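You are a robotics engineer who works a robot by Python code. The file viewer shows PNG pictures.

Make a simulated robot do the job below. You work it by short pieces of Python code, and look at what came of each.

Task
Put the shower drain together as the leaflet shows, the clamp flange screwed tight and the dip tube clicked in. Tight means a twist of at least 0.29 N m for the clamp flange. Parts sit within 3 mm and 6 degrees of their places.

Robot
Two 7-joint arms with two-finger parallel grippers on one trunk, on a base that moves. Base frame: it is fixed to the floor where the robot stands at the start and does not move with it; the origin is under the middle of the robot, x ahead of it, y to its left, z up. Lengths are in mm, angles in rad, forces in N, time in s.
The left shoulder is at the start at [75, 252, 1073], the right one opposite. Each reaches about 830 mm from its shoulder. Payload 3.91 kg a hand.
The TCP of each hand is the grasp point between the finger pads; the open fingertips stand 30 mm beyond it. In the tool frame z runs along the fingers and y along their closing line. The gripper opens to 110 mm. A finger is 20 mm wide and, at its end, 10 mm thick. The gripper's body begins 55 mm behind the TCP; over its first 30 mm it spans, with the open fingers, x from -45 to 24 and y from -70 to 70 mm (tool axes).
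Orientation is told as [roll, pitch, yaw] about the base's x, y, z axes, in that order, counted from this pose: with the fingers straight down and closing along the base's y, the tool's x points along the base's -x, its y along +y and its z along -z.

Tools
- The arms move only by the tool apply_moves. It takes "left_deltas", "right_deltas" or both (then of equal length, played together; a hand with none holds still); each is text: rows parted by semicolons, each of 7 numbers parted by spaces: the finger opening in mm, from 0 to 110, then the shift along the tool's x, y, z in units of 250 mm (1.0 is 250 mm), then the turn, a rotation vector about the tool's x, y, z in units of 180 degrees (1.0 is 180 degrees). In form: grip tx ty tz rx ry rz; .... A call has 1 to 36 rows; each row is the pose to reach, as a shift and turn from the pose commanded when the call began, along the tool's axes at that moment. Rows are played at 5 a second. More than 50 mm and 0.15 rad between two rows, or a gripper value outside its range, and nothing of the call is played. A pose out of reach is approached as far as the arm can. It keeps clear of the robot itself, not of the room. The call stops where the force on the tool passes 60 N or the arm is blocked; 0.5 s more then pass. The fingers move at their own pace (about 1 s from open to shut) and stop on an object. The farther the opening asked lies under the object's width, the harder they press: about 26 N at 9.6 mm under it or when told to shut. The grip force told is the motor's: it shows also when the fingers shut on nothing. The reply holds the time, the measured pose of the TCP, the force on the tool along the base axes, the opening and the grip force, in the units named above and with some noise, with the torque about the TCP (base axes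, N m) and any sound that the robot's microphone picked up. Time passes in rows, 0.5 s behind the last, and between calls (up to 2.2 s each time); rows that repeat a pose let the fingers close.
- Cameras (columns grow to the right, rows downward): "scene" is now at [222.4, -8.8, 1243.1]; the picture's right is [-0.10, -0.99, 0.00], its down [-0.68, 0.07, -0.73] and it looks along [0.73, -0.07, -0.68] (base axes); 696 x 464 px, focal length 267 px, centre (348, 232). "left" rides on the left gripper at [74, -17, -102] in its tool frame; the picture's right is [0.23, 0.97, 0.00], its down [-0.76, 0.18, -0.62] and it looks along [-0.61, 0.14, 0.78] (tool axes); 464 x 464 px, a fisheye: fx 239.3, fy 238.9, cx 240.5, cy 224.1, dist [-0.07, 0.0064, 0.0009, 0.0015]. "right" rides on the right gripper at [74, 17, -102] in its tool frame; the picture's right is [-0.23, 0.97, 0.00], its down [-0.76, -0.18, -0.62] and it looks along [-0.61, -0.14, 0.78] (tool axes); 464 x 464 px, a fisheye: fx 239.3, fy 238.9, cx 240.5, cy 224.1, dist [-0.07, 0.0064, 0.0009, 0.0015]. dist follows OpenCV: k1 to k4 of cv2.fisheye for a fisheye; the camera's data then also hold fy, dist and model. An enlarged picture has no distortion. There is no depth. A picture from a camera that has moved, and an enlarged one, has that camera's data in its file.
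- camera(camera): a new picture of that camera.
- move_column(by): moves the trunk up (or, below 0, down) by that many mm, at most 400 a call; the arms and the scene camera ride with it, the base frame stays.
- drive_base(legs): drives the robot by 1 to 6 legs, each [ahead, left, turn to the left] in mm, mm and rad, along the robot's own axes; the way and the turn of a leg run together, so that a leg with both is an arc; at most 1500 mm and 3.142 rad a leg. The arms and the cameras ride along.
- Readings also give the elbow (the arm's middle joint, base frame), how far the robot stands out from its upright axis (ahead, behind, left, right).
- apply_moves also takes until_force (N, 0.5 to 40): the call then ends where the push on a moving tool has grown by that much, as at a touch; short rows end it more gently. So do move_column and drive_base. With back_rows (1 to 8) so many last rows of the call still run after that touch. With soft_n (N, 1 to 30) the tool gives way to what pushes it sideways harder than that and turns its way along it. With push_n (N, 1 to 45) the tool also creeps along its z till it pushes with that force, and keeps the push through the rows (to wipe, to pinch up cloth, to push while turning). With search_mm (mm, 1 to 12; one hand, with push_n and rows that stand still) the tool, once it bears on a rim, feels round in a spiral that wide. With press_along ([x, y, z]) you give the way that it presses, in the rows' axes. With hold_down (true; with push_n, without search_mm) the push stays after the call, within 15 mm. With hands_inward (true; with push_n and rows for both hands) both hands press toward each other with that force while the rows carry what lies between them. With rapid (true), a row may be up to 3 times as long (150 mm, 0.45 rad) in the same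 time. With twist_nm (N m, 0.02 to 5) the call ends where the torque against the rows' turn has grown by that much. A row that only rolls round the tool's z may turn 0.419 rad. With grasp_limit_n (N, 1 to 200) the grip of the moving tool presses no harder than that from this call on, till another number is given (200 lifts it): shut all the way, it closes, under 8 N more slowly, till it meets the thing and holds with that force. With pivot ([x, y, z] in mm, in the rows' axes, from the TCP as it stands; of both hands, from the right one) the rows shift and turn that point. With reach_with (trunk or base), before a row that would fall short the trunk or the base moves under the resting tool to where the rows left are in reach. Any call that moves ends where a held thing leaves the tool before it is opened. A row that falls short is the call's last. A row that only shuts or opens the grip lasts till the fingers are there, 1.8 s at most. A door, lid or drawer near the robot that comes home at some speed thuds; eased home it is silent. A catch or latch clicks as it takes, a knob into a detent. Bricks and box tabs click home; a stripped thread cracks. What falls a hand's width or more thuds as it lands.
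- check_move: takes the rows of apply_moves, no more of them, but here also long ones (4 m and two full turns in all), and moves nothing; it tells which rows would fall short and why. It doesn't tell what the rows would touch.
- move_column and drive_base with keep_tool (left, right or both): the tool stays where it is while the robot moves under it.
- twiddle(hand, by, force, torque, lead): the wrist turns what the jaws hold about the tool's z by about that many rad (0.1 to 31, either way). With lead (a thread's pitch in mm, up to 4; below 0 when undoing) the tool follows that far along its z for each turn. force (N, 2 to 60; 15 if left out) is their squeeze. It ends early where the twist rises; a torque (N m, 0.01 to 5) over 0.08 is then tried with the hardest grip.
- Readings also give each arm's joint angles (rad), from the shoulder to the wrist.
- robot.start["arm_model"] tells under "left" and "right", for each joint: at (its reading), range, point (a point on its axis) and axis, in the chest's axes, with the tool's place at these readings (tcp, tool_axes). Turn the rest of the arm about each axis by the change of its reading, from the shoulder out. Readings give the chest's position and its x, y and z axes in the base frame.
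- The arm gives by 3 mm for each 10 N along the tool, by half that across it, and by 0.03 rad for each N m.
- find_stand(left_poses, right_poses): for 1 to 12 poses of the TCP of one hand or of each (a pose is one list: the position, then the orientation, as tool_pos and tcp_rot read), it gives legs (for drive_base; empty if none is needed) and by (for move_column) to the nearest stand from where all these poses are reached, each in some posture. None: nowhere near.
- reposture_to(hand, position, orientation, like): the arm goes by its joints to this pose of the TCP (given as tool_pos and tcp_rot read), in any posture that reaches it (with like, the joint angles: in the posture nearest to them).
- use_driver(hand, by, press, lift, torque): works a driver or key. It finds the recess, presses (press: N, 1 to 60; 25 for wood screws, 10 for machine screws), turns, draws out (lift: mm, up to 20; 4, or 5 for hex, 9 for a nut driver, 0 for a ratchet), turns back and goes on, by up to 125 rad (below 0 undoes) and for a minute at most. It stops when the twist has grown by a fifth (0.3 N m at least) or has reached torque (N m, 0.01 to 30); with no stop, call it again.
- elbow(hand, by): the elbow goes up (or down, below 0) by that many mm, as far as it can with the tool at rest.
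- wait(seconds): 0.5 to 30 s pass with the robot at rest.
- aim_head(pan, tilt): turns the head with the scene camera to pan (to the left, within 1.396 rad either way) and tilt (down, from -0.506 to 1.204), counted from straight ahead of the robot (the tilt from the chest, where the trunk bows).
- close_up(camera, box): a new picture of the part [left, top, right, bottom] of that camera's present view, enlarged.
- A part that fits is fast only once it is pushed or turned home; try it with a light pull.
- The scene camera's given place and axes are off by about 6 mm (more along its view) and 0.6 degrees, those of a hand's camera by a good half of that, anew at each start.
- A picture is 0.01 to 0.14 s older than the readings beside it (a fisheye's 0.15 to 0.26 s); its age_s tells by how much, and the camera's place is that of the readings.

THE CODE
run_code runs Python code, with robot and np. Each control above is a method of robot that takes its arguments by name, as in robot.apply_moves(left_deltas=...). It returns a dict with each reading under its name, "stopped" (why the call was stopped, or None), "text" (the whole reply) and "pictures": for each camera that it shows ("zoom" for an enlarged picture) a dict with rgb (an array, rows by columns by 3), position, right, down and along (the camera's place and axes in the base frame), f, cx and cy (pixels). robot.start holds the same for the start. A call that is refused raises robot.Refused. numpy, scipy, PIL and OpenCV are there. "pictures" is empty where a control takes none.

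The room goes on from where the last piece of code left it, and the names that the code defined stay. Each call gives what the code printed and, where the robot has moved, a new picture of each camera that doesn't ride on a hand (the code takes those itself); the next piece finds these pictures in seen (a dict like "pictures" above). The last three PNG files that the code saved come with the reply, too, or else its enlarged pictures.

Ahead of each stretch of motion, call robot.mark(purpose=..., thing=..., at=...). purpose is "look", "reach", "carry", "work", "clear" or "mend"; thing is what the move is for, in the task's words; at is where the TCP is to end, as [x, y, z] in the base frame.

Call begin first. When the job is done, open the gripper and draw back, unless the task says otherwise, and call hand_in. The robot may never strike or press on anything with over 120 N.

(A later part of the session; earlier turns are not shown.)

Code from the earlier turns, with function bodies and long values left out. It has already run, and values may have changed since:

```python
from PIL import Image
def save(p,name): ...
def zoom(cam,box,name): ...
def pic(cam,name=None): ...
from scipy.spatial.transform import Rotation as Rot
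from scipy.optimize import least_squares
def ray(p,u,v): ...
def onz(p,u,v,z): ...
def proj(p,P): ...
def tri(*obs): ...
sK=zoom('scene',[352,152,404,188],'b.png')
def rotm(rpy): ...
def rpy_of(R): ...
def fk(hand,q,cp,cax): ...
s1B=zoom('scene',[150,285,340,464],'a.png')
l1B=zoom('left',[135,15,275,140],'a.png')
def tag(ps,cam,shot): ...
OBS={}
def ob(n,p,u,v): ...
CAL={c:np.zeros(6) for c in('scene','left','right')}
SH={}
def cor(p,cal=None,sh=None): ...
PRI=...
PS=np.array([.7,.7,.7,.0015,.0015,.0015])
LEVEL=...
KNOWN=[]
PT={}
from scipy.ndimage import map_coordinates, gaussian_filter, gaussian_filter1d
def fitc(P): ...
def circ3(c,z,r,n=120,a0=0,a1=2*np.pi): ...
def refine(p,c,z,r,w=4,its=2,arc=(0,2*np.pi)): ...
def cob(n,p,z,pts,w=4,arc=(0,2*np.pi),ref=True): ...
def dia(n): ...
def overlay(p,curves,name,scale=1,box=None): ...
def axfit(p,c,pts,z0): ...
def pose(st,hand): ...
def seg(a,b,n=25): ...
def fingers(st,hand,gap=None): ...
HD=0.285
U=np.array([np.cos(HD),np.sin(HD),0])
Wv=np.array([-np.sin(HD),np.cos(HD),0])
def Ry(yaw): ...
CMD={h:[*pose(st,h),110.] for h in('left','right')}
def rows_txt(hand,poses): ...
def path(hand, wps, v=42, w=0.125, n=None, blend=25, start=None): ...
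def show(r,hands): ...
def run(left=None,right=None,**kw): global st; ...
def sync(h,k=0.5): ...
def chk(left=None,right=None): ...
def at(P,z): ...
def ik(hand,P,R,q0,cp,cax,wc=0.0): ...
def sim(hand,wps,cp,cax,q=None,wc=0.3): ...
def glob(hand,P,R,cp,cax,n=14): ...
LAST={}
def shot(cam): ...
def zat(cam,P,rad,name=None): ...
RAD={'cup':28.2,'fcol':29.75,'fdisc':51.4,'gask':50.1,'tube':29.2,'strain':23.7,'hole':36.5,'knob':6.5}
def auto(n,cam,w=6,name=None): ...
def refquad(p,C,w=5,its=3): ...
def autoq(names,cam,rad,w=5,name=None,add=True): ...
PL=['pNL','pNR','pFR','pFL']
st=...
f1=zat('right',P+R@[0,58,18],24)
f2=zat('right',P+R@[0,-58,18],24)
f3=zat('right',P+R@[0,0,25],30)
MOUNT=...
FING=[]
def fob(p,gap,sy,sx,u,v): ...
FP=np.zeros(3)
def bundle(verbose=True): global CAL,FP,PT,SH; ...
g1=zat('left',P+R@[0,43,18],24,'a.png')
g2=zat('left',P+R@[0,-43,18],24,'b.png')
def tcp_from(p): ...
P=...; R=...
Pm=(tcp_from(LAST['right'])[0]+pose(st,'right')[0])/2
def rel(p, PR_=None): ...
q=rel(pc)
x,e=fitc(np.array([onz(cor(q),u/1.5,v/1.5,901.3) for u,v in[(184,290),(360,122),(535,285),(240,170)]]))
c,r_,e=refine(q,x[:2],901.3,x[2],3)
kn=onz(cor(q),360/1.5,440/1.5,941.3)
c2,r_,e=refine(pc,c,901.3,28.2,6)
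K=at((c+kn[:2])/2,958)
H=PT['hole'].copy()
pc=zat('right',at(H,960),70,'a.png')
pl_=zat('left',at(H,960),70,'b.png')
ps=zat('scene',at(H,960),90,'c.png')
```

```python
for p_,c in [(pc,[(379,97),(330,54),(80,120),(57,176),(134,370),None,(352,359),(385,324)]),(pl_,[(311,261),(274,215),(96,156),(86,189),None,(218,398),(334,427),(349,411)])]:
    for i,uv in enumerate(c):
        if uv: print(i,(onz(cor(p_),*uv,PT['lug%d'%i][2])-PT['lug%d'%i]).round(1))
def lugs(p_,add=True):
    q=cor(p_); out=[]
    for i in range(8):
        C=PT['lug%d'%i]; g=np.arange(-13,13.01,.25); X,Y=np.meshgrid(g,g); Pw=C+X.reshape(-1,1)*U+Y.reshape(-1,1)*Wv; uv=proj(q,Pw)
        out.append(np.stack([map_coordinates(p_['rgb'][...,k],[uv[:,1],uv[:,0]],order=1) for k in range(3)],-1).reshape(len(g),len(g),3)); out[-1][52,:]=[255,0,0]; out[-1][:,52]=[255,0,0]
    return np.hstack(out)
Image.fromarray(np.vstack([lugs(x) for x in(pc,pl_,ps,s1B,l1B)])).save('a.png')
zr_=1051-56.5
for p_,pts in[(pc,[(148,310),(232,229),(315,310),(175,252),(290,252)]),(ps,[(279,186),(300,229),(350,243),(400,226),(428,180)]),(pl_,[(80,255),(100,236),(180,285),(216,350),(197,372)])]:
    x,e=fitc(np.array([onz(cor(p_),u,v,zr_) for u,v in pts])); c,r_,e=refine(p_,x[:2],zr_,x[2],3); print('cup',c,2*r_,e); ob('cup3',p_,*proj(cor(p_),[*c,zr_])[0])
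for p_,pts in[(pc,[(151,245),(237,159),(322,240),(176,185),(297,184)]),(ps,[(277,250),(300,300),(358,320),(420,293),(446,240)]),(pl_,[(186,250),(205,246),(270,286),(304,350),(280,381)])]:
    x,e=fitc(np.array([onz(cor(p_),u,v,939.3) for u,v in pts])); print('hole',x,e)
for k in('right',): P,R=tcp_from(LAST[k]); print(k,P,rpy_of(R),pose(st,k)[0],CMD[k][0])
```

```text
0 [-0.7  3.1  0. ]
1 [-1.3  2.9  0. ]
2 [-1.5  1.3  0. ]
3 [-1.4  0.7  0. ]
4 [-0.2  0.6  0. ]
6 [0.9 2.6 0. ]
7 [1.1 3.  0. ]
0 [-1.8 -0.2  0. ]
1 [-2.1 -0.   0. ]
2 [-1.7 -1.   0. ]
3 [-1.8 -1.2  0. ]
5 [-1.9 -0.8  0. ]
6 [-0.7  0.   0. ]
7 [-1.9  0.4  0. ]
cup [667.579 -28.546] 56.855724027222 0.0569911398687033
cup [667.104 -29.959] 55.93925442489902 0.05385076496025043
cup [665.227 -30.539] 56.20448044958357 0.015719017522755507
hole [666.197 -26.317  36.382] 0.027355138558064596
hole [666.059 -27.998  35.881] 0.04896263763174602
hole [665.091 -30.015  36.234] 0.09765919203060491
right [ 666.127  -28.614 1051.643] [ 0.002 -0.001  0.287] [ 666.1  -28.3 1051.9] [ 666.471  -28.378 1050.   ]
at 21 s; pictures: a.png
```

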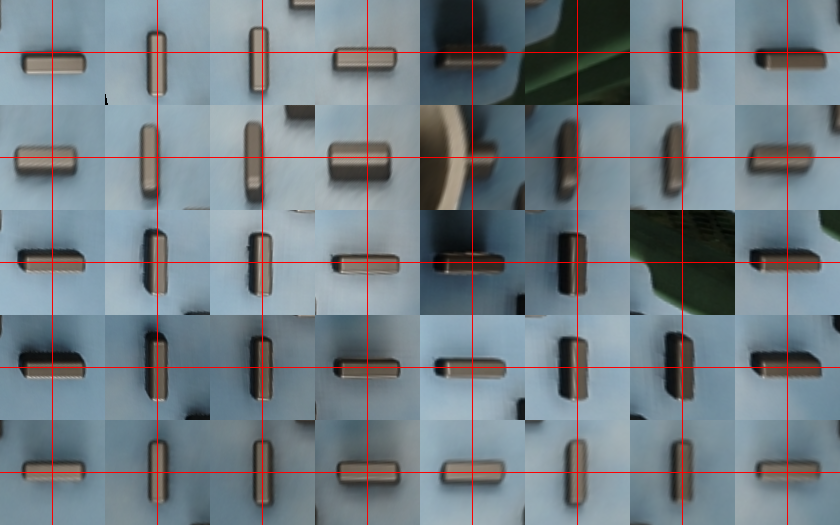

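```python
for p_,c in [(pc,[(379,97),(330,54),(80,120),(57,176),(134,370),None,(352,359),(385,324)]),(pl_,[(311,261),(274,215),(96,156),(86,189),None,(218,398),(334,427),(349,411)]),(ps,[(199,328),(228,368),(451,381),(493,344),(509,152),(477,121),None,(244,138)])]:
    for i,uv in enumerate(c):
        if uv: ob('lug%d'%i,p_,*uv)
for p_,c in[(pc,[666.197,-26.317]),(pl_,[665.091,-30.015])]: ob('hole',p_,*proj(cor(p_),[*c,939.3])[0])
ob('pFR',pc,122,428);ob('pFL',pc,425,375);ob('pNL',ps,132,418);ob('pNR',ps,541,442);ob('pFR',ps,557,93);ob('pFL',ps,219,77);ob('pNL',pl_,331,187);ob('pFL',pl_,382,457)
bundle(['cup3','hole','pNL','gask','fcol','fdisc','tube'])
LC=np.mean([PT['lug%d'%i] for i in range(8)],0); print(LC,np.mean([PT[n] for n in PL],0),[np.linalg.norm(PT[PL[i]]-PT[PL[i-1]]).round(1) for i in range(4)])
for k in SH: print(k,(SH[k]/PS).round(1))
```

```text
cost 116.9 rms 0.59 finger [-0.07 -0.35 -0.02] [0.1 0.  0.1 0.  0.4 1.1 0.3 0.3 0.2 0.4 0.2 0.6 0.2 0.6]
scene [ 7.1 -1.4 -9.5] [ 1.1 -1.7 -4.7]
left [-0.1  1.5  5.9] [-6.7  3.  -3.9]
right [-0.7  0.6  3. ] [10.   2.4 -9.9]
pNL [566.5  26.1 939.6] sd [0.6 0.5 1.1] res [0.6 0.4 0.3 0.7 0.3 0.3 1.1 0.2]
fcol [ 708.5 -335.7  893.8] sd [0.9 0.7 1.4] res [0.2 0.2 0.1]
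fdisc [ 708.1 -335.5  877.4] sd [0.8 0.7 1.4] res [0.3 0.2 0.3 0.1 0.1 0.3 0.3]
gask [ 861.3 -163.   880.2] sd [1.1 0.6 1.4] res [0.3 0.2 0.1 0.1 0.2]
tube [875.2 -40.1 945.5] sd [1.  0.7 1.3] res [0.2 0.2 0.1 0.2]
hole [665.6 -27.9 940.5] sd [0.7 0.5 1.2] res [0.8 0.3 0.6 0.3 0.3 0.4]
cup3 [666.7 -29.6 995.2] sd [0.7 0.5 1.2] res [0.3 0.2 0.5]
[665.593 -27.778 943.787] [665.409 -27.934 939.643] [np.float64(159.3), np.float64(159.5), np.float64(159.1), np.float64(159.3)]
L0 [ 0.8  1.4 -0.1 -1.   1.1 -1. ]
L1 [ 3.2 -0.7 -0.8  0.5 -0.7  2.4]
L3 [ 0.2  0.1  0.3 -0.1  0.4 -0. ]
L4 [ 0.2  1.   0.7 -0.5  0.5 -0.3]
R1 [ 0.5 -1.5 -0.8  1.2  0.8 -0.2]
R2 [-1.1  1.1  0.4 -0.1 -0.9  1.4]
R4 [-0.3 -0.4 -0.6  0.2 -0.2 -0.4]
R5 [-0.6  1.3  0.3 -0.4 -0.2 -0. ]
R6 [-1.4 -1.1  2.3 -0.  -0.  -1.7]
S0 [ 0.8 -0.7  0.3  0.5  0.1 -0.3]
S1 [-1.   0.8 -0.6 -0.6 -0.   0.5]
S2 [ 0.2 -0.   0.2  0.1 -0.1 -0.6]
S3 [ 0.1  0.1  0.2  0.  -0.  -0.2]
S4 [ 0.  -0.2 -0.2  0.   0.   0.4]
at 21 s; pictures: none, as the robot has not moved
```

```python
CMD['right'][0]=CMD['right'][0]+[-.2,0,0.8]
T0=CMD['right'][0]+[-1.1,1.7,0]
run(right=[(at(T0,z),Ry(HD),0) for z in(1042,1025,1005,990,980,972,966,961)],until_force=4)
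p=shot('right'); pc=zat('right',at(H,930),60,'a.png')
shot('scene'); ps=zat('scene',at(H,940),70,'b.png')
```

```text
t 25.6 stopped: stopped in row 8 (right hand): the force on the tool changed by as much as was asked; the commanded pose now lies on the row's line, as far along as the tool got
right pos [665.9, -26.2, 966.6] rot [0.003, -0.001, 0.287] F [-0.5, -0.3, -0.4] M [0.02, 0.0, -0.01] gap 11.8 gf 15.7 
   cmd [665.9 -26.2 966.6] [ 0.003 -0.001  0.287] q [1.777, 0.017, -1.576, 1.759, 1.435, -1.587, 1.74]
  > right joints allow a turn about the tool's z of: [1.396, -4.712]
  > stopped in row 8 (right hand): the force on the tool changed by as much as was asked; the commanded pose now lies on the row's line, as far along as the tool got
at 26 s; pictures: scene, a.png, b.png
```

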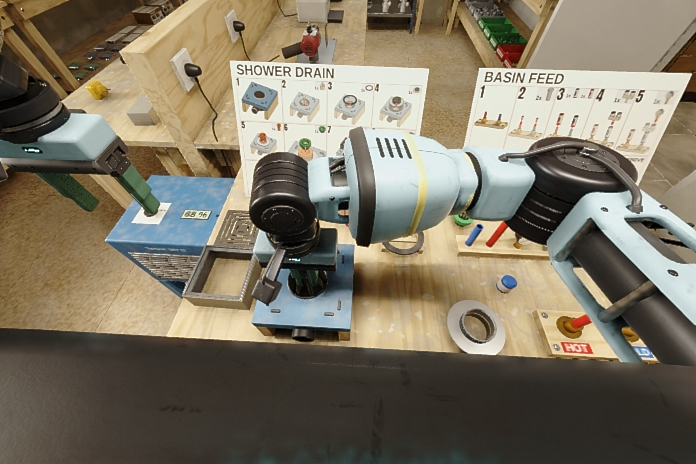

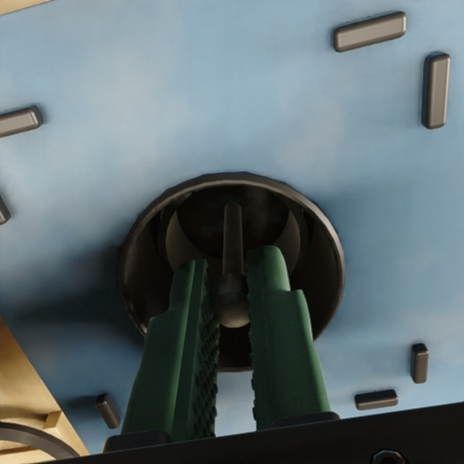

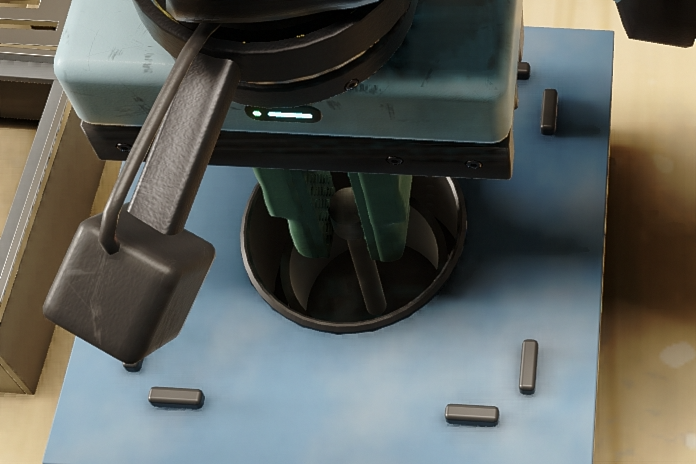

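```python
Pm=(tcp_from(LAST['right'])[0]+pose(st,'right')[0])/2
CMD['right']=[at(T0,Pm[2]),Ry(HD),0.]; print(Pm)
G=PT['gask'].copy()
robot.mark(purpose='clear',thing='trap cup',at=list(at(T0,1010)))
run(right=[(CMD['right'][0],Ry(HD),24)])
robot.mark(purpose='reach',thing='gasket ring',at=list(at(G,904)))
run(right=path('right',[(at(T0,1015),None,26),(at(G,1000)-60*U,None,110),(at(G,960),None,110),(at(G,925),None,110)],v=38,blend=25))
p=shot('right'); save(p,'b.png'); pg=auto('gask','right',8); overlay(pg,fingers(st,'right')+[circ3(G,G[2],50.1,60)],'a.png',1.5)
shot('scene'); ps=zat('scene',at(H,940),70,'c.png'); auto('hole','scene')
```

```text
[666.185 -26.866 966.534]
t 26.4 stopped: None
right pos [665.1, -27.0, 966.4] rot [0.003, -0.001, 0.287] F [0.5, 0.1, 0.5] M [0.04, 0.01, 0.03] gap 23.8 gf 0.0 
   cmd [665.2 -26.7 966.5] [0.    0.    0.285] q [1.775, 0.021, -1.576, 1.759, 1.433, -1.587, 1.738]
  > left_mean force: [0.0, -0.33, 0.01]
  > right_mean force: [-0.31, 0.2, -0.26]
  > right joints allow a turn about the tool's z of: [1.396, -4.712]
t 29.2 stopped: None
right pos [862.1, -162.2, 924.5] rot [0.003, 0.0, 0.287] F [-0.1, -0.4, -0.1] M [0.06, 0.02, 0.0] gap 109.8 gf 0.1 
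   cmd [ 861.3 -163.   925. ] [0.    0.    0.285] q [1.719, 0.466, -1.557, 1.604, 1.396, -1.503, 1.143]
  > right joints allow a turn about the tool's z of: [1.92, -4.014]
gask R8 d [-1.3  0.9] D 96.8 e 0.12
  rejected
hole S6 d [-0.   0.3] D 72.4 e 0.08
at 29 s; pictures: scene, b.png, a.png, c.png
```

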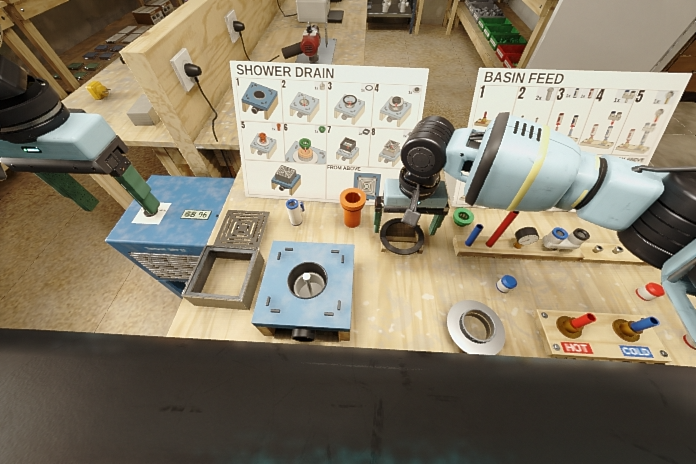

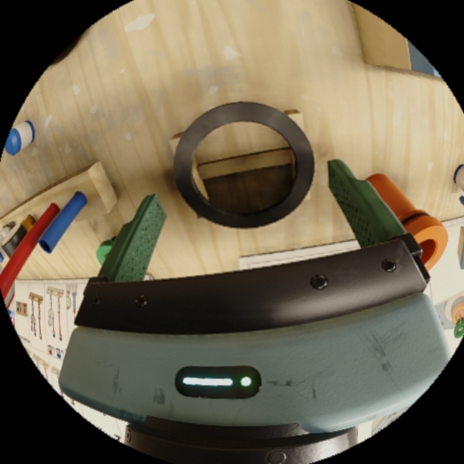

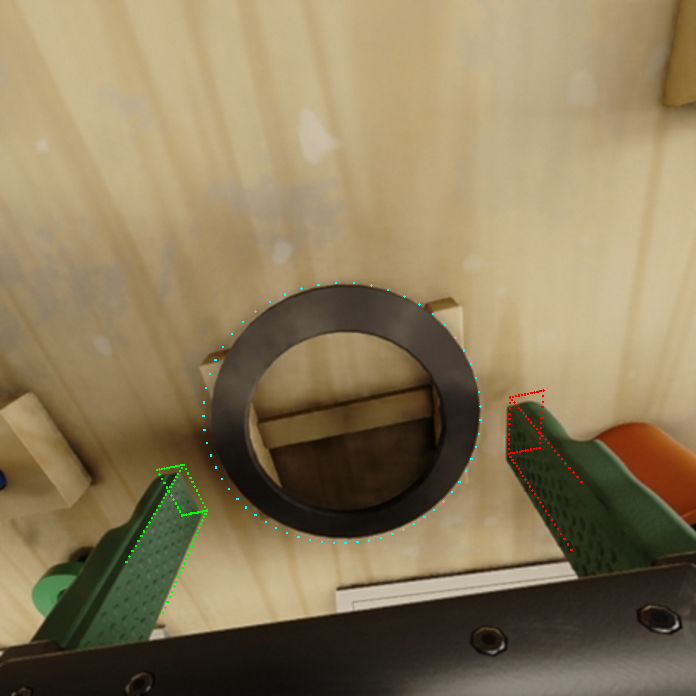

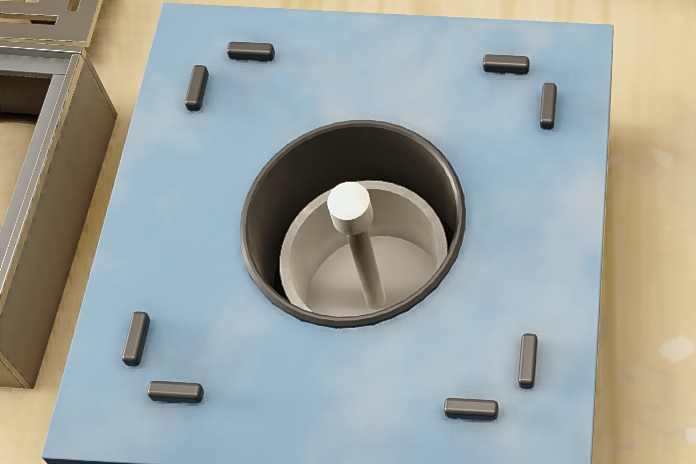

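```python
print(pg['position'],pg['age_s'])
p=shot('right'); pg=auto('gask','right',8); print(pg['position'],pg['age_s'])
pg2=zat('right',G,48); overlay(pg2,fingers(st,'right')+[circ3(G,G[2],50.1,60)],'a.png',1.5)
print(refine(pg2,G,G[2],50,6),refine(pg2,G,G[2],36.5,6))
print(axfit(ps,PT['hole'],[(279,275),(310,208),(372,181),(430,205),(446,240)],910), tri((cor(ps),348,201),({'position':at(PT['hole'],1200),'along':np.array([0,0,-1.]),'right':np.array([1.,0,0]),'down':np.array([0,1.,0]),'f':1,'cx':0,'cy':0},0,0)))
```

```text
[ 789.1 -168.  1026.7] 0.219
gask R9 d [-1.3  0.9] D 96.8 e 0.12
  rejected
[ 789.1 -168.  1026.7] 0.219
(array([ 860.153, -161.906]), np.float64(48.511683076411174), np.float64(0.06473226959626288)) (array([ 861.07 , -161.956]), np.float64(36.297124139625275), np.float64(0.16948173935179867))
('z 910.4 D 56.6', array([ 0.4, -0.8,  0.5,  0.4, -0.4])) (array([665.539, -27.782, 953.541]), [0.1, 0.1])
at 29 s; pictures: a.png
```

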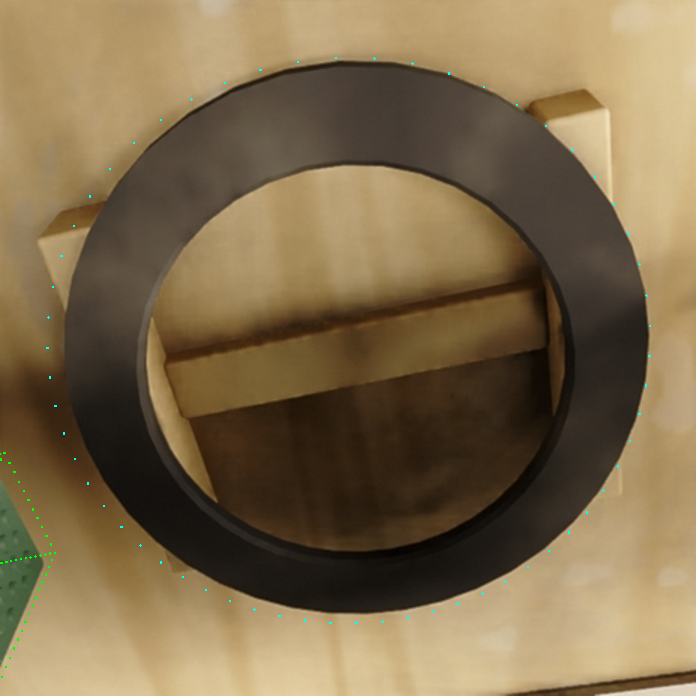

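```python
st=robot.wait(seconds=0.5); show(st,['right'])
p=shot('right'); pg=auto('gask','right',8); print(pg['position'],pg['age_s'],tcp_from(pg)[0])
pg2=zat('right',G,48); overlay(pg2,fingers(st,'right')+[circ3(G,G[2],50.1,60)],'a.png',1.5)
print(refine(pg2,G,G[2],50,6),refine(pg2,G,G[2],36.5,6)); print(dia('gask'))
```

```text
t 29.7 stopped: None
right pos [862.1, -162.3, 924.8] rot [0.003, -0.001, 0.287] F [-0.4, -0.3, -0.6] M [-0.03, -0.01, 0.0] gap 109.8 gf 0.0 
   cmd [ 861.3 -163.   925. ] [0.    0.    0.285] q [1.719, 0.466, -1.557, 1.607, 1.396, -1.503, 1.145]
  > left_mean force: [-0.03, -0.09, 0.05]
  > right_mean force: [0.25, -0.33, -0.33]
gask R10 d [0.6 1. ] D 99.8 e 0.09
[ 788.9 -168.1 1026.8] 0.23 [ 864.569 -163.291  925.021]
(array([ 862.072, -161.874]), np.float64(50.00673082053363), np.float64(0.06880087614903374)) (array([ 860.83 , -162.044]), np.float64(35.525513626937936), np.float64(0.16511914654525128))
{'S0': np.float64(99.8), 'S1': np.float64(100.2), 'R1': np.float64(100.1), 'L1': np.float64(103.6)}
at 30 s; pictures: scene, a.png
```

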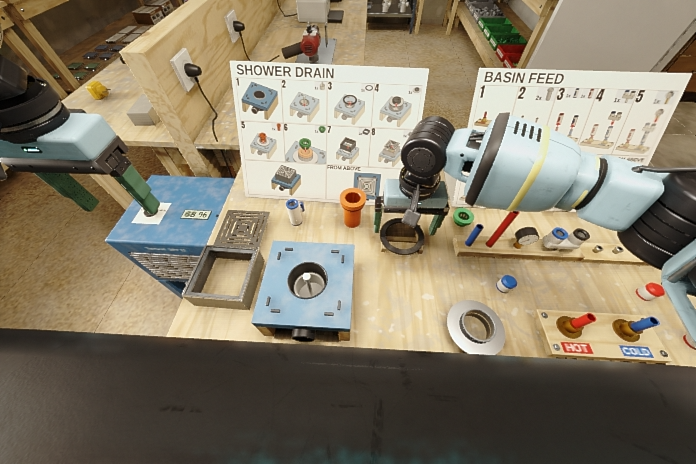

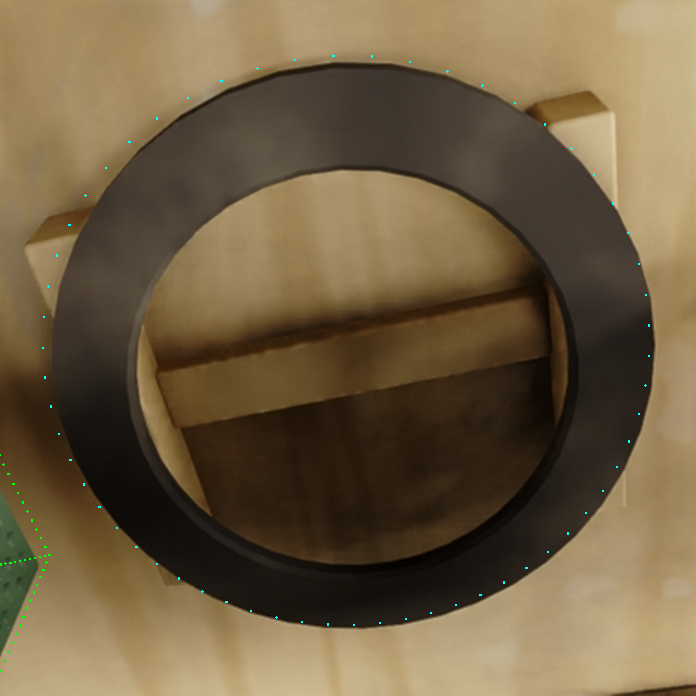

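```python
import inspect
STALE={'L1':2.5,'R1':2.5,'R2':2.5,'R4':2,'R5':4,'R6':4}
PS=np.array([.9,.9,.9,.0017,.0017,.0017])
def bundle(verbose=True):
    global CAL,SH,PT,FP
    names=[n for n in OBS if len(OBS[n])>=2]
    shots=sorted({s for n in names for s in OBS[n]}); cams=list(CAL); data=[]
    for i,n in enumerate(names):
        for s_,(p,u,v) in OBS[n].items():
            A=np.stack([p['right'],p['down'],p['along']],1); o,d=ray(p,u,v)
            data.append((i,cams.index(p['cam']),shots.index(s_),A,o,np.linalg.solve(A,d)))
    I,Ci,Si,As,Os,Ds=[np.array([d[k] for d in data]) for k in range(6)]
    PSS=np.array([PS*np.r_[[STALE.get(k,1)]*3,1,1,1] for k in shots])
    X0=np.array([PT[n] if n in PT else tri(*OBS[n].values())[0] for n in names]); ns=21+6*len(shots)
    def un(x): return x[:18].reshape(3,6),x[18:21],x[21:ns].reshape(-1,6),x[ns:].reshape(-1,3)
    PR=np.array([PRI[c] for c in cams])
    Fc=np.array([cams.index(f_[0]) for f_ in FING]); Fd=np.array([f_[1] for f_ in FING]); Fg,Fy,Fx=[np.array([f_[k] for f_ in FING]) for k in(2,3,4)]
    Fm=np.array([MOUNT[f_[0]][0] for f_ in FING]); FA=np.array([MOUNT[f_[0]][1] for f_ in FING]); LI=[[names.index(n) for n in g if n in names] for g in LEVEL]
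    def f(x,raw=False):
        c,fp,s_,X=un(x); d=(c*PR)[Ci]+(s_*PSS)[Si]
        o=Os+np.einsum('nij,nj->ni',As,d[:,:3]); dd=np.einsum('nij,nj->ni',As,Rot.from_rotvec(d[:,3:]).apply(Ds))
        V=X[I]-o; L=np.linalg.norm(V,axis=1,keepdims=True); e=np.cross(V,dd); k=(c*PR)[Fc]
        fe=np.cross(np.c_[Fx*(10+fp[1]),Fy*(Fg/2+1+fp[0]),np.full(len(Fg),30+fp[2])]-Fm-np.einsum('nij,nj->ni',FA,k[:,:3]),np.einsum('nij,nj->ni',FA,Rot.from_rotvec(k[:,3:]).apply(Fd)))
        if raw: return np.linalg.norm(e,axis=1),np.linalg.norm(fe,axis=1)
        return np.concatenate([(e/(0.2+0.0008*L)).ravel(),c.ravel(),s_.ravel(),np.ravel(fe)/0.35,fp/[1,1,.5]]+[(X[g,2]-X[g,2].mean())/0.3 for g in LI])
    x0=np.concatenate([np.ravel([CAL[c]/PRI[c] for c in cams]),FP,np.ravel(np.array([SH.get(k,np.zeros(6)) for k in shots])/PSS),X0.ravel()])
    sol=least_squares(f,x0,loss='soft_l1',f_scale=2,max_nfev=30)
    c,FP,s_,X=un(sol.x); CAL={k:c[i]*PRI[k] for i,k in enumerate(cams)}; SH={k:s_[i]*PSS[i] for i,k in enumerate(shots)}
    PT.update({n:X[i] for i,n in enumerate(names)})
    e,fe=f(sol.x,True); sd=np.sqrt(np.diag(np.linalg.inv(sol.jac.T@sol.jac)))[ns:].reshape(-1,3)
    print('cost',round(sol.cost,1),'rms',np.sqrt((e**2).mean()).round(2),'finger',FP.round(2),fe.round(1))
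    for k in CAL: print(k,CAL[k][:3].round(1),(CAL[k][3:]*1000).round(1))
    for i,n in enumerate(names):
        if verbose is True or n in verbose: print(n,X[i].round(1),'sd',sd[i].round(1),'res',e[I==i].round(1))
ob('rackNR',pg2,25/1.5,247/1.5); ob('rackNL',pg2,615/1.5,110/1.5)
ob('gask',pg2,*proj(cor(pg2),[862.4,-161.8,G[2]])[0])
bundle(['gask','rackNR','rackNL','hole','pNL','fcol','fdisc','tube','strain','fbL']); print(dia('gask'),[np.linalg.norm(PT[PL[i]]-PT[PL[i-1]]).round(1) for i in range(4)])
q=rel(pg2); print(refine(q,G,PT['gask'][2],50,6,arc=(HD-2.2,HD+2.2)), onz(cor(q),25/1.5,247/1.5,PT['rackNR'][2]),onz(cor(q),615/1.5,110/1.5,PT['rackNR'][2]))
print('thick',axfit(sK,PT['gask'],[(200,329),(365,355),(500,331)],875),axfit(sK,PT['gask'],[(200,308),(365,335),(500,309),(340,99)],880))
```

```text
cost 99.5 rms 0.58 finger [ 0.   -0.31 -0.03] [0.1 0.  0.2 0.  0.3 1.  0.2 0.3 0.1 0.4 0.2 0.4 0.2 0.6]
scene [ 7.  -1.  -9.2] [ 2.  -1.3 -5.7]
left [-0.1  1.3  6. ] [-7.4  2.3 -4.8]
right [-0.8  0.2  2.4] [ 6.2  2.9 -9.3]
pNL [566.7  25.9 939.3] sd [0.8 0.7 1.3] res [0.6 0.3 0.3 0.7 0.2 0.2 1.1 0.2]
fbL [571.7 184.3 859.9] sd [1.  0.9 1.6] res [0.6 0.6 0.8]
rackNR [ 841.5 -216.6  873.7] sd [1.1 0.9 1.5] res [0.4 0.2 0.1]
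rackNL [ 815.7 -127.7  873.6] sd [0.9 0.8 1.4] res [1.3 0.7 4.8 0.1]
fcol [ 708.7 -335.6  894.2] sd [1.  1.1 1.6] res [0.2 0.1 0.1]
fdisc [ 708.4 -335.5  877.9] sd [1.  1.  1.6] res [0.2 0.1 0.1 0.1 0.  0.3 0.2]
gask [ 861.7 -163.   880.3] sd [1.1 0.8 1.6] res [0.4 0.2 0.1 0.2 0.2 0.1]
tube [875.3 -40.2 945.7] sd [1.2 0.8 1.5] res [0.2 0.2 0.1 0.1]
strain [ 963.6 -288.3  884.4] sd [1.6 1.  1.8] res [0.3 0.3 0.1 0.1 0.2]
hole [665.8 -28.  940.3] sd [0.8 0.7 1.3] res [0.8 0.2 0.5 0.2 0.3 0.4 0. ]
{'S0': np.float64(99.8), 'S1': np.float64(100.2), 'R1': np.float64(100.1), 'L1': np.float64(103.6)} [np.float64(159.3), np.float64(159.5), np.float64(159.1), np.float64(159.3)]
(array([ 859.057, -161.619]), np.float64(50.06648161824495), np.float64(0.04172756871570016)) [ 838.779 -215.305  873.745] [ 813.204 -126.358  873.745]
thick ('z 875.0 D 99.9', array([ 1.9, -0.7, -1.2])) ('z 879.9 D 99.7', array([ 2. , -0.3, -1.8,  0.1]))
at 30 s; pictures: none, as the robot has not moved
```

```python
OBS['rackNL'].pop('L1')
Gc=np.array([859.5,-161.9,0])
run(right=[(at(Gc,916),Ry(HD),110),(at(Gc,908),Ry(HD),110),(at(Gc,903.8),Ry(HD),110)],until_force=4)
assert not st['stopped']
run(right=[(at(Gc,903.8),Ry(HD),88)],grasp_limit_n=14)
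p=shot('right'); pg=zat('right',G,60,'a.png')
shot('scene'); ps=zat('scene',G,75,'b.png')
```

```text
t 30.9 stopped: None
right pos [860.2, -161.2, 904.5] rot [0.003, 0.0, 0.287] F [0.1, 0.3, 0.1] M [-0.01, -0.01, 0.0] gap 109.8 gf 0.1 
   cmd [ 859.5 -161.9  903.8] [0.    0.    0.285] q [1.684, 0.454, -1.571, 1.588, 1.363, -1.475, 1.147]
  > right joints allow a turn about the tool's z of: [1.92, -4.014]
t 31.9 stopped: None
right pos [860.2, -161.1, 904.8] rot [0.003, 0.0, 0.287] F [-0.6, -0.3, 0.0] M [0.0, -0.01, -0.01] gap 99.5 gf 13.3 
   cmd [ 859.5 -161.9  903.8] [0.    0.    0.285] q [1.684, 0.452, -1.571, 1.588, 1.363, -1.475, 1.147]
  > left_mean force: [-0.06, -0.28, 0.08]
  > right_mean force: [0.06, 0.14, 0.41]
  > right joints allow a turn about the tool's z of: [1.92, -4.014]
at 32 s; pictures: scene, a.png, b.png
```

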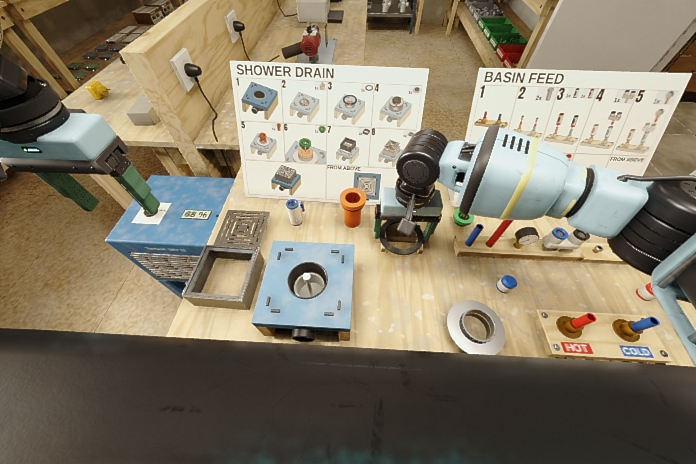

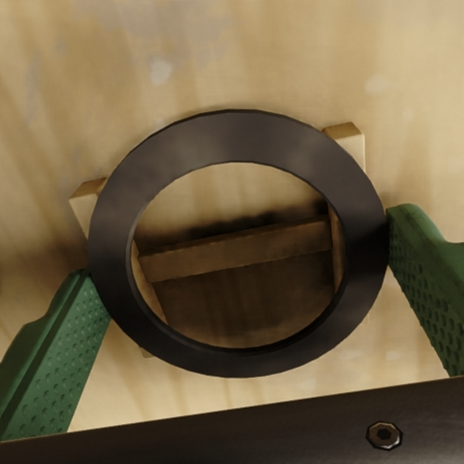

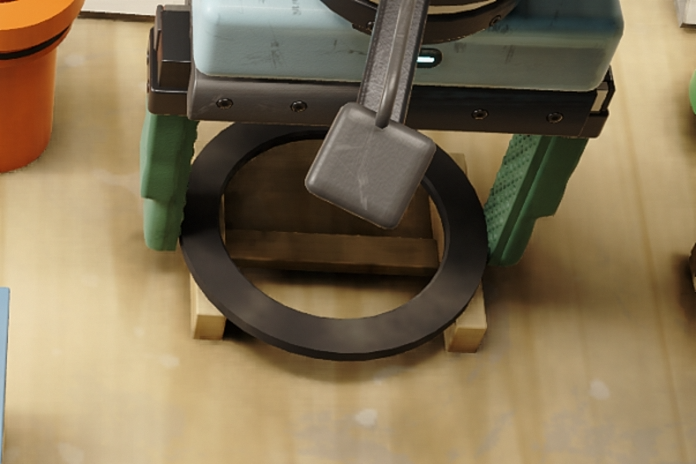

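```python
H=PT['hole'].copy()
robot.mark(purpose='carry',thing='gasket ring',at=list(at(H,969.5)))
def settle(pp): return pp+[pp[-1]]
run(right=settle(path('right',[(at(Gc,1002),None,None),(at(T0,1008),None,None),(at(T0,980),None,None)],v=34,blend=24)))
p=shot('right'); pg=zat('right',at(H,950),68,'a.png')
shot('scene'); ps=zat('scene',at(H,950),85,'b.png'); shot('left'); pl_=zat('left',at(H,950),70,'c.png')
```

```text
t 35.0 stopped: None
right pos [663.6, -27.3, 980.3] rot [0.003, 0.0, 0.287] F [0.2, 0.5, -0.3] M [-0.03, 0.0, 0.02] gap 99.4 gf 12.3 
   cmd [665.2 -26.7 980. ] [0.    0.    0.285] q [1.794, 0.019, -1.55, 1.766, 1.457, -1.611, 1.745]
  > right joints allow a turn about the tool's z of: [1.222, -4.712]
at 35 s; pictures: scene, a.png, b.png, c.png
```

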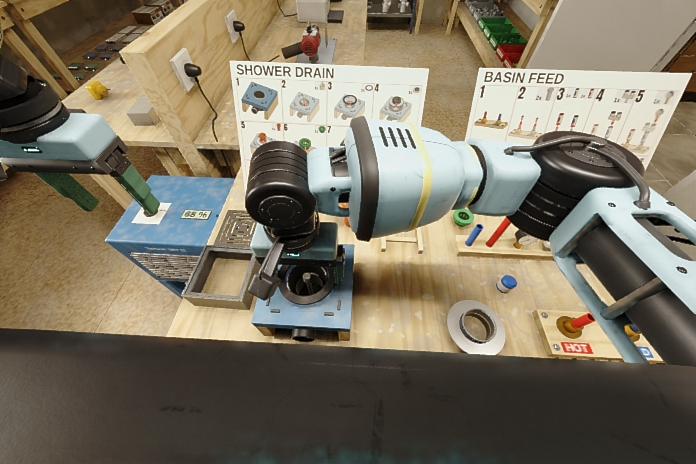

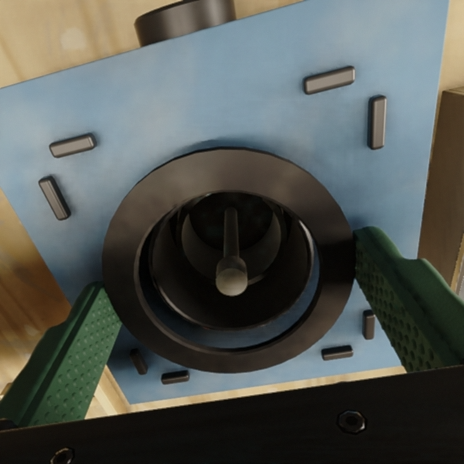

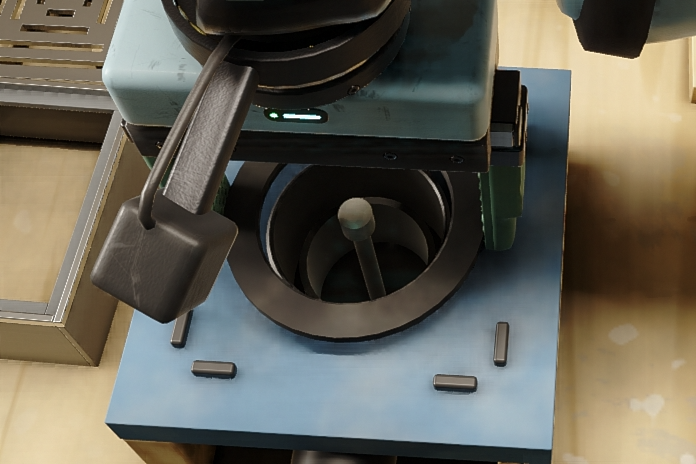

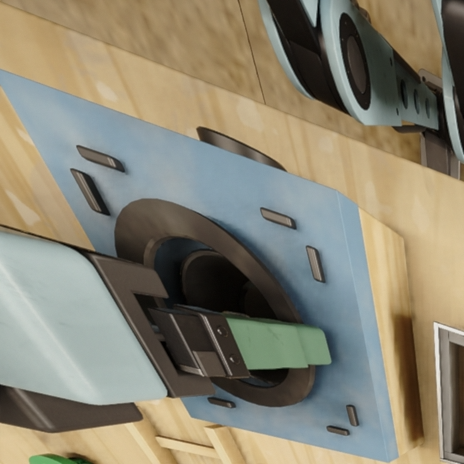

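```python
def locate(p,obs,add=True):
    def f(x):
        q=cor(p,None,{p['shot']:x*PS*[2,2,2,1,1,1]}); r=[]
        for n,uv in obs.items():
            o,d=ray(q,*uv); r.append(np.cross(PT[n]-o,d)/0.3)
        return np.r_[np.ravel(r),x]
    so=least_squares(f,np.zeros(6)); SH[p['shot']]=so.x*PS*[2,2,2,1,1,1]
    if add:
        for n,uv in obs.items(): ob(n,p,*uv)
    print(p['shot'],'shift',SH[p['shot']][:3].round(1),'rms',(0.3*np.sqrt((so.fun[:-6]**2).mean()*3)).round(2),end=' ')
    if p['cam']!='scene':
        P,R=tcp_from(cor(p,{p['cam']:np.zeros(6)})); print('tcp',P.round(1),rpy_of(R).round(4),end='')
    print()
def LG(*c): return {'lug%d'%i:uv for i,uv in enumerate(c) if uv}
def circ(p,pts,z,D=None,w=3,arc=(0,2*np.pi),ref=True):
    q=cor(p); x,e=fitc(np.array([onz(q,u,v,z) for u,v in pts])); c,r=x[:2],x[2]
    if ref: c,r,e=refine(p,c,z,r,w,arc=arc)
    C=at(c,z); o=q['position']; print(p['shot'],'at z',C.round(1),'D',round(2*r,1),'e',round(e,2),'by size',None if D is None else (o+(C-o)*D/2/r).round(1))
    return (q,*proj(q,C)[0])
locate(pg,LG((377,121),(330,79),(71,144),(53,197),(138,361),(175,378),(338,353),(370,325)))
locate(ps,LG(None,(213,369),(455,382),(501,343)))
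locate(pl_,LG((315,265),(277,218),(97,158),(86,190),None,(220,403),(337,431),(352,416)))
a=circ(pg,[(102,270),(230,149),(356,255),(240,373),(140,180),(320,340)],956,100,arc=(HD-2.2,HD+2.2))
b=circ(ps,[(227,250),(262,308),(352,333),(440,300),(480,235)],956,100,w=2)
c=circ(pl_,[(114,235),(150,198),(240,240),(315,370),(275,406)],956,100,w=2)
print(tri(a,b,c),H)
```

```text
R12 shift [-1.   0.  -0.4] rms 0.34 tcp [666.  -28.9 980.3] [-0.   -0.    0.29]
S8 shift [ 0.3 -0.3 -0.8] rms 0.17 
L5 shift [-0.5  0.2  0.9] rms 0.28 tcp [ 623.6  224.9 1109.1] [-0.004 -0.001  0.29 ]
R12 at z [666.5 -29.1 956. ] D 101.0 e 0.02 by size [665.8 -29.2 957.2]
S8 at z [665.7 -28.2 956. ] D 99.6 e 0.1 by size [666.4 -27.7 954.5]
L5 at z [664.  -26.6 956. ] D 100.3 e 0.43 by size [663.7 -25.9 956.9]
(array([665.849, -28.405, 955.039]), [1.3, 0.5, 1.4]) [665.791 -27.978 940.312]
at 35 s; pictures: none, as the robot has not moved
```

```python
T0=CMD['right'][0]+[0,0.8,0]
run(right=[(at(T0,z),Ry(HD),88) for z in(975,972,970,968,966)],until_force=3)
p=shot('right'); pg=zat('right',at(H,945),62,'a.png')
```

```text
t 36.6 stopped: stopped in row 5 (right hand): the force on the tool changed by as much as was asked; the commanded pose now lies on the row's line, as far along as the tool got
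right pos [664.8, -26.0, 969.3] rot [0.001, 0.0, 0.287] F [0.6, 0.1, 0.0] M [-0.03, -0.01, -0.03] gap 99.4 gf 13.4 
   cmd [664.8 -26.  969.3] [0.001 0.    0.287] q [1.777, 0.016, -1.566, 1.754, 1.438, -1.599, 1.737]
  > right joints allow a turn about the tool's z of: [1.396, -4.712]
  > stopped in row 5 (right hand): the force on the tool changed by as much as was asked; the commanded pose now lies on the row's line, as far along as the tool got
at 37 s; pictures: scene, a.png
```

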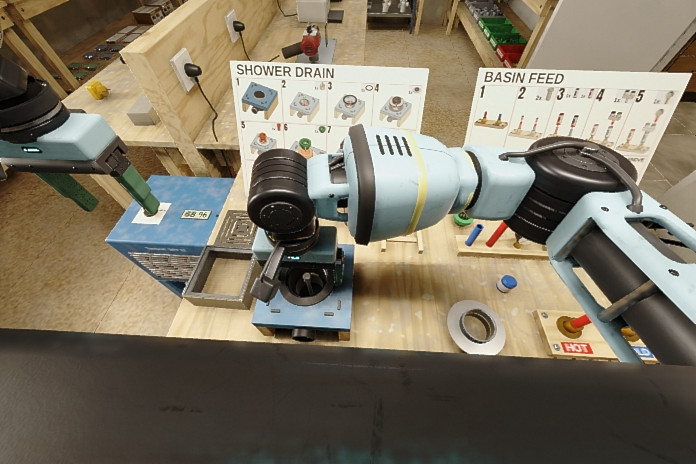

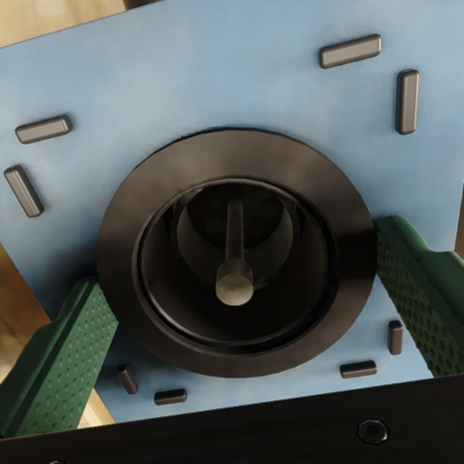

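```python
CMD['right']=[at(T0,969.3),Ry(HD),88.]
F=(PT['fcol']*.5+at(PT['fdisc'],PT['fcol'][2])*.5)
robot.mark(purpose='clear',thing='gasket ring',at=list(at(T0,1010)))
run(right=[(CMD['right'][0]+[0,0,.3],Ry(HD),110)])
robot.mark(purpose='reach',thing='clamp flange',at=list(at(F,910)))
run(right=settle(path('right',[(at(T0,1015),None,110),(at(T0,1010)-150*Wv-20*U,None,95),(at(F,980),None,82),(at(F,938),None,80)],v=38,blend=25)))
p=shot('right'); pf=auto('fdisc','right',8); pf=zat('right',F,58); overlay(pf,fingers(st,'right')+[circ3(F,F[2],29.75,60)],'a.png',1.5)
print(refine(rel(pf),F,F[2],29.75,6),refine(rel(pf),F,PT['fdisc'][2],51.4,8))
shot('scene'); ps=zat('scene',at(H,940),70,'c.png')
```

```text
t 37.3 stopped: None
right pos [664.8, -26.0, 969.3] rot [0.001, 0.0, 0.287] F [-0.2, -0.3, 1.1] M [-0.01, -0.02, -0.03] gap 110.0 gf 0.1 
   cmd [665.2 -25.9 969.6] [0.    0.    0.285] q [1.777, 0.016, -1.566, 1.754, 1.438, -1.599, 1.738]
  > right joints allow a turn about the tool's z of: [1.396, -4.712]
t 40.2 stopped: None
right pos [706.7, -334.4, 939.3] rot [-0.001, 0.001, 0.281] F [-0.8, 0.2, 0.3] M [-0.01, 0.01, -0.01] gap 81.8 gf 0.1 
   cmd [ 708.6 -335.5  938. ] [0.    0.    0.285] q [1.641, 1.056, -1.56, 2.463, 1.309, -1.532, 1.419]
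  > right joints allow a turn about the tool's z of: [1.571, -4.363]
fdisc R14 d [-2.6  1.2] D 100.7 e 0.07
  rejected
(array([ 707.875, -334.687]), np.float64(27.91873370683815), np.float64(0.19714129372160016)) (array([ 705.769, -334.573]), np.float64(50.34810846117734), np.float64(0.04742753630183216))
at 40 s; pictures: scene, a.png, c.png
```

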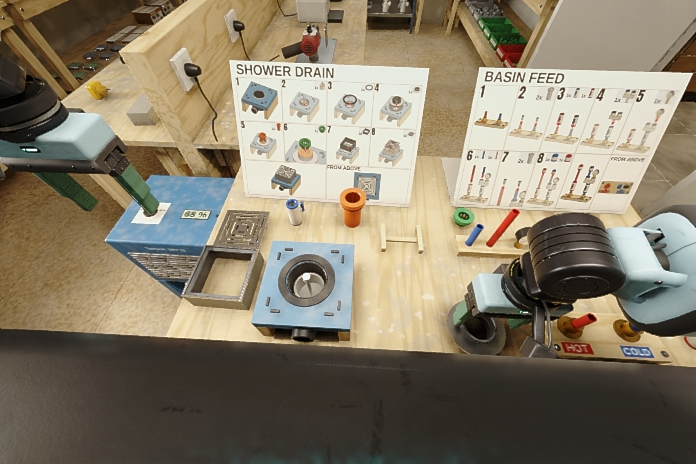

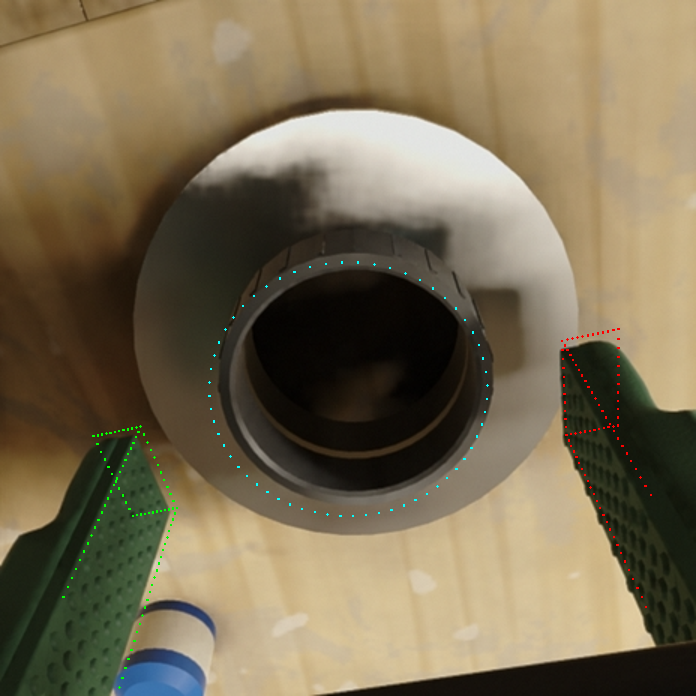

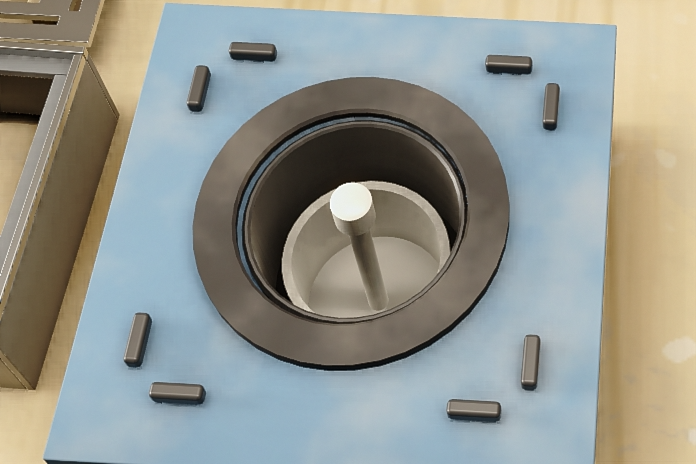

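```python
locate(ps,LG((137,338),(176,392),(473,408),(530,360),(551,105),(508,63),(252,49),(198,86)))
circ(ps,[(193,230),(250,118),(368,78),(509,200),(470,305),(335,363)],945,100,w=2.5); print(H)
print(tcp_from(pf)[0])
Fc=np.array([707.7,-334.8,0])
run(right=[(at(Fc,z),Ry(HD),g) for z,g in((928,78),(918,74),(910.3,70))],until_force=4)
assert not st['stopped']
run(right=[(at(Fc,910.3),Ry(HD),45)],grasp_limit_n=22)
p=shot('right'); pf=zat('right',F,58,'a.png'); print(refine(rel(pf),Fc,PT['fdisc'][2],51.4,8))
Y1=HD+1.7
chk(right=[(at(Fc,1025),Ry(HD+.4),45),(at(H,1025),Ry(Y1),45),(at(H,985),Ry(Y1),45),(at(H,985),Ry(HD),45),(at(H,985),Ry(HD-1.1),45)])
```

```text
S9 shift [ 0.3 -0.4 -1.8] rms 0.23 
S9 at z [666. -27. 945.] D 99.9 e 0.05 by size [666.1 -26.9 944.7]
[665.791 -27.978 940.312]
[ 708.847 -335.079  938.104]
t 41.7 stopped: None
right pos [706.9, -336.3, 911.8] rot [-0.001, -0.001, 0.288] F [-0.2, 0.5, -0.2] M [-0.01, 0.01, 0.0] gap 69.8 gf 0.1 
   cmd [ 707.7 -334.8  910.3] [0.    0.    0.285] q [1.58, 1.045, -1.597, 2.433, 1.218, -1.494, 1.403]
  > right joints allow a turn about the tool's z of: [1.571, -4.538]
t 42.5 stopped: None
right pos [708.0, -337.2, 911.3] rot [0.001, 0.0, 0.291] F [0.3, -0.2, 0.6] M [0.04, 0.02, 0.0] gap 58.5 gf 19.8 
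   cmd [ 707.7 -334.8  910.3] [0.    0.    0.285] q [1.578, 1.045, -1.597, 2.435, 1.218, -1.494, 1.405]
  > left_mean force: [-0.16, -0.19, -0.02]
  > right_mean force: [0.09, 0.2, 0.25]
  > right joints allow a turn about the tool's z of: [1.571, -4.538]
(array([ 707.519, -335.011]), np.float64(50.90681376412912), np.float64(0.05503334825483819))
every row is in reach
at 43 s; pictures: scene, a.png
```

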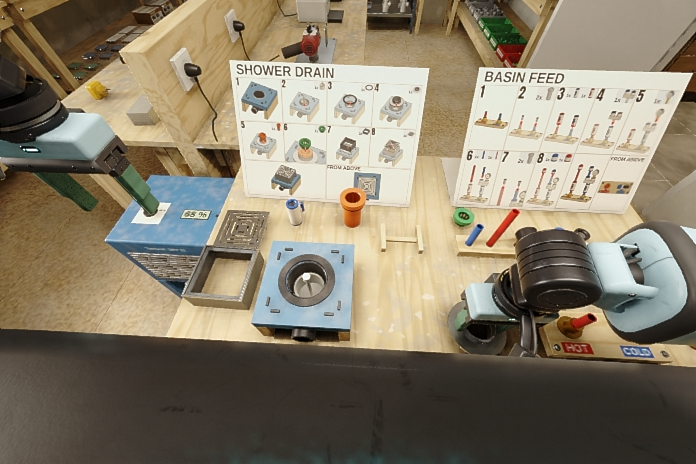

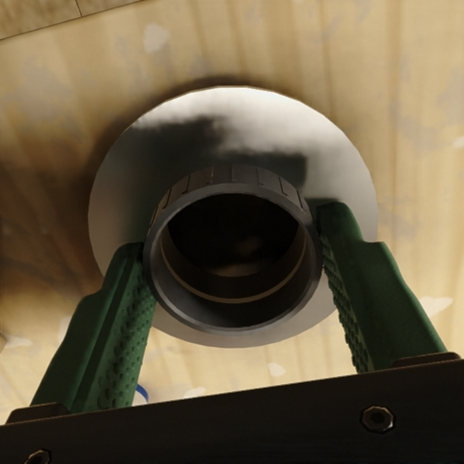

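```python
robot.mark(purpose='carry',thing='clamp flange',at=list(at(H,990)))
T0=np.array([665.3,-26.8,0])
run(right=settle(path('right',[(at(Fc,985),Ry(HD+.15),None),(at(Fc*.6+T0*.4,1030),Ry(HD+.75),None),(at(T0,1030),Ry(Y1),None),(at(T0,1003),Ry(Y1),None)],v=34,w=0.12,blend=24)))
p=shot('right'); pg=zat('right',at(H,955),80,'a.png')
shot('scene'); ps=zat('scene',at(H,950),85,'b.png'); shot('left'); pl_=zat('left',at(H,950),70,'c.png')
```

```text
t 46.5 stopped: None
right pos [665.4, -26.5, 1004.1] rot [0.001, -0.005, 1.983] F [0.4, -0.1, -0.9] M [-0.02, -0.02, -0.03] gap 58.4 gf 20.0 
   cmd [ 665.3  -26.8 1003. ] [0.    0.    1.985] q [1.845, 0.021, -1.524, 1.772, 1.515, -1.623, 0.051]
  > right joints allow a turn about the tool's z of: [2.967, -2.967]
at 47 s; pictures: scene, a.png, b.png, c.png
```

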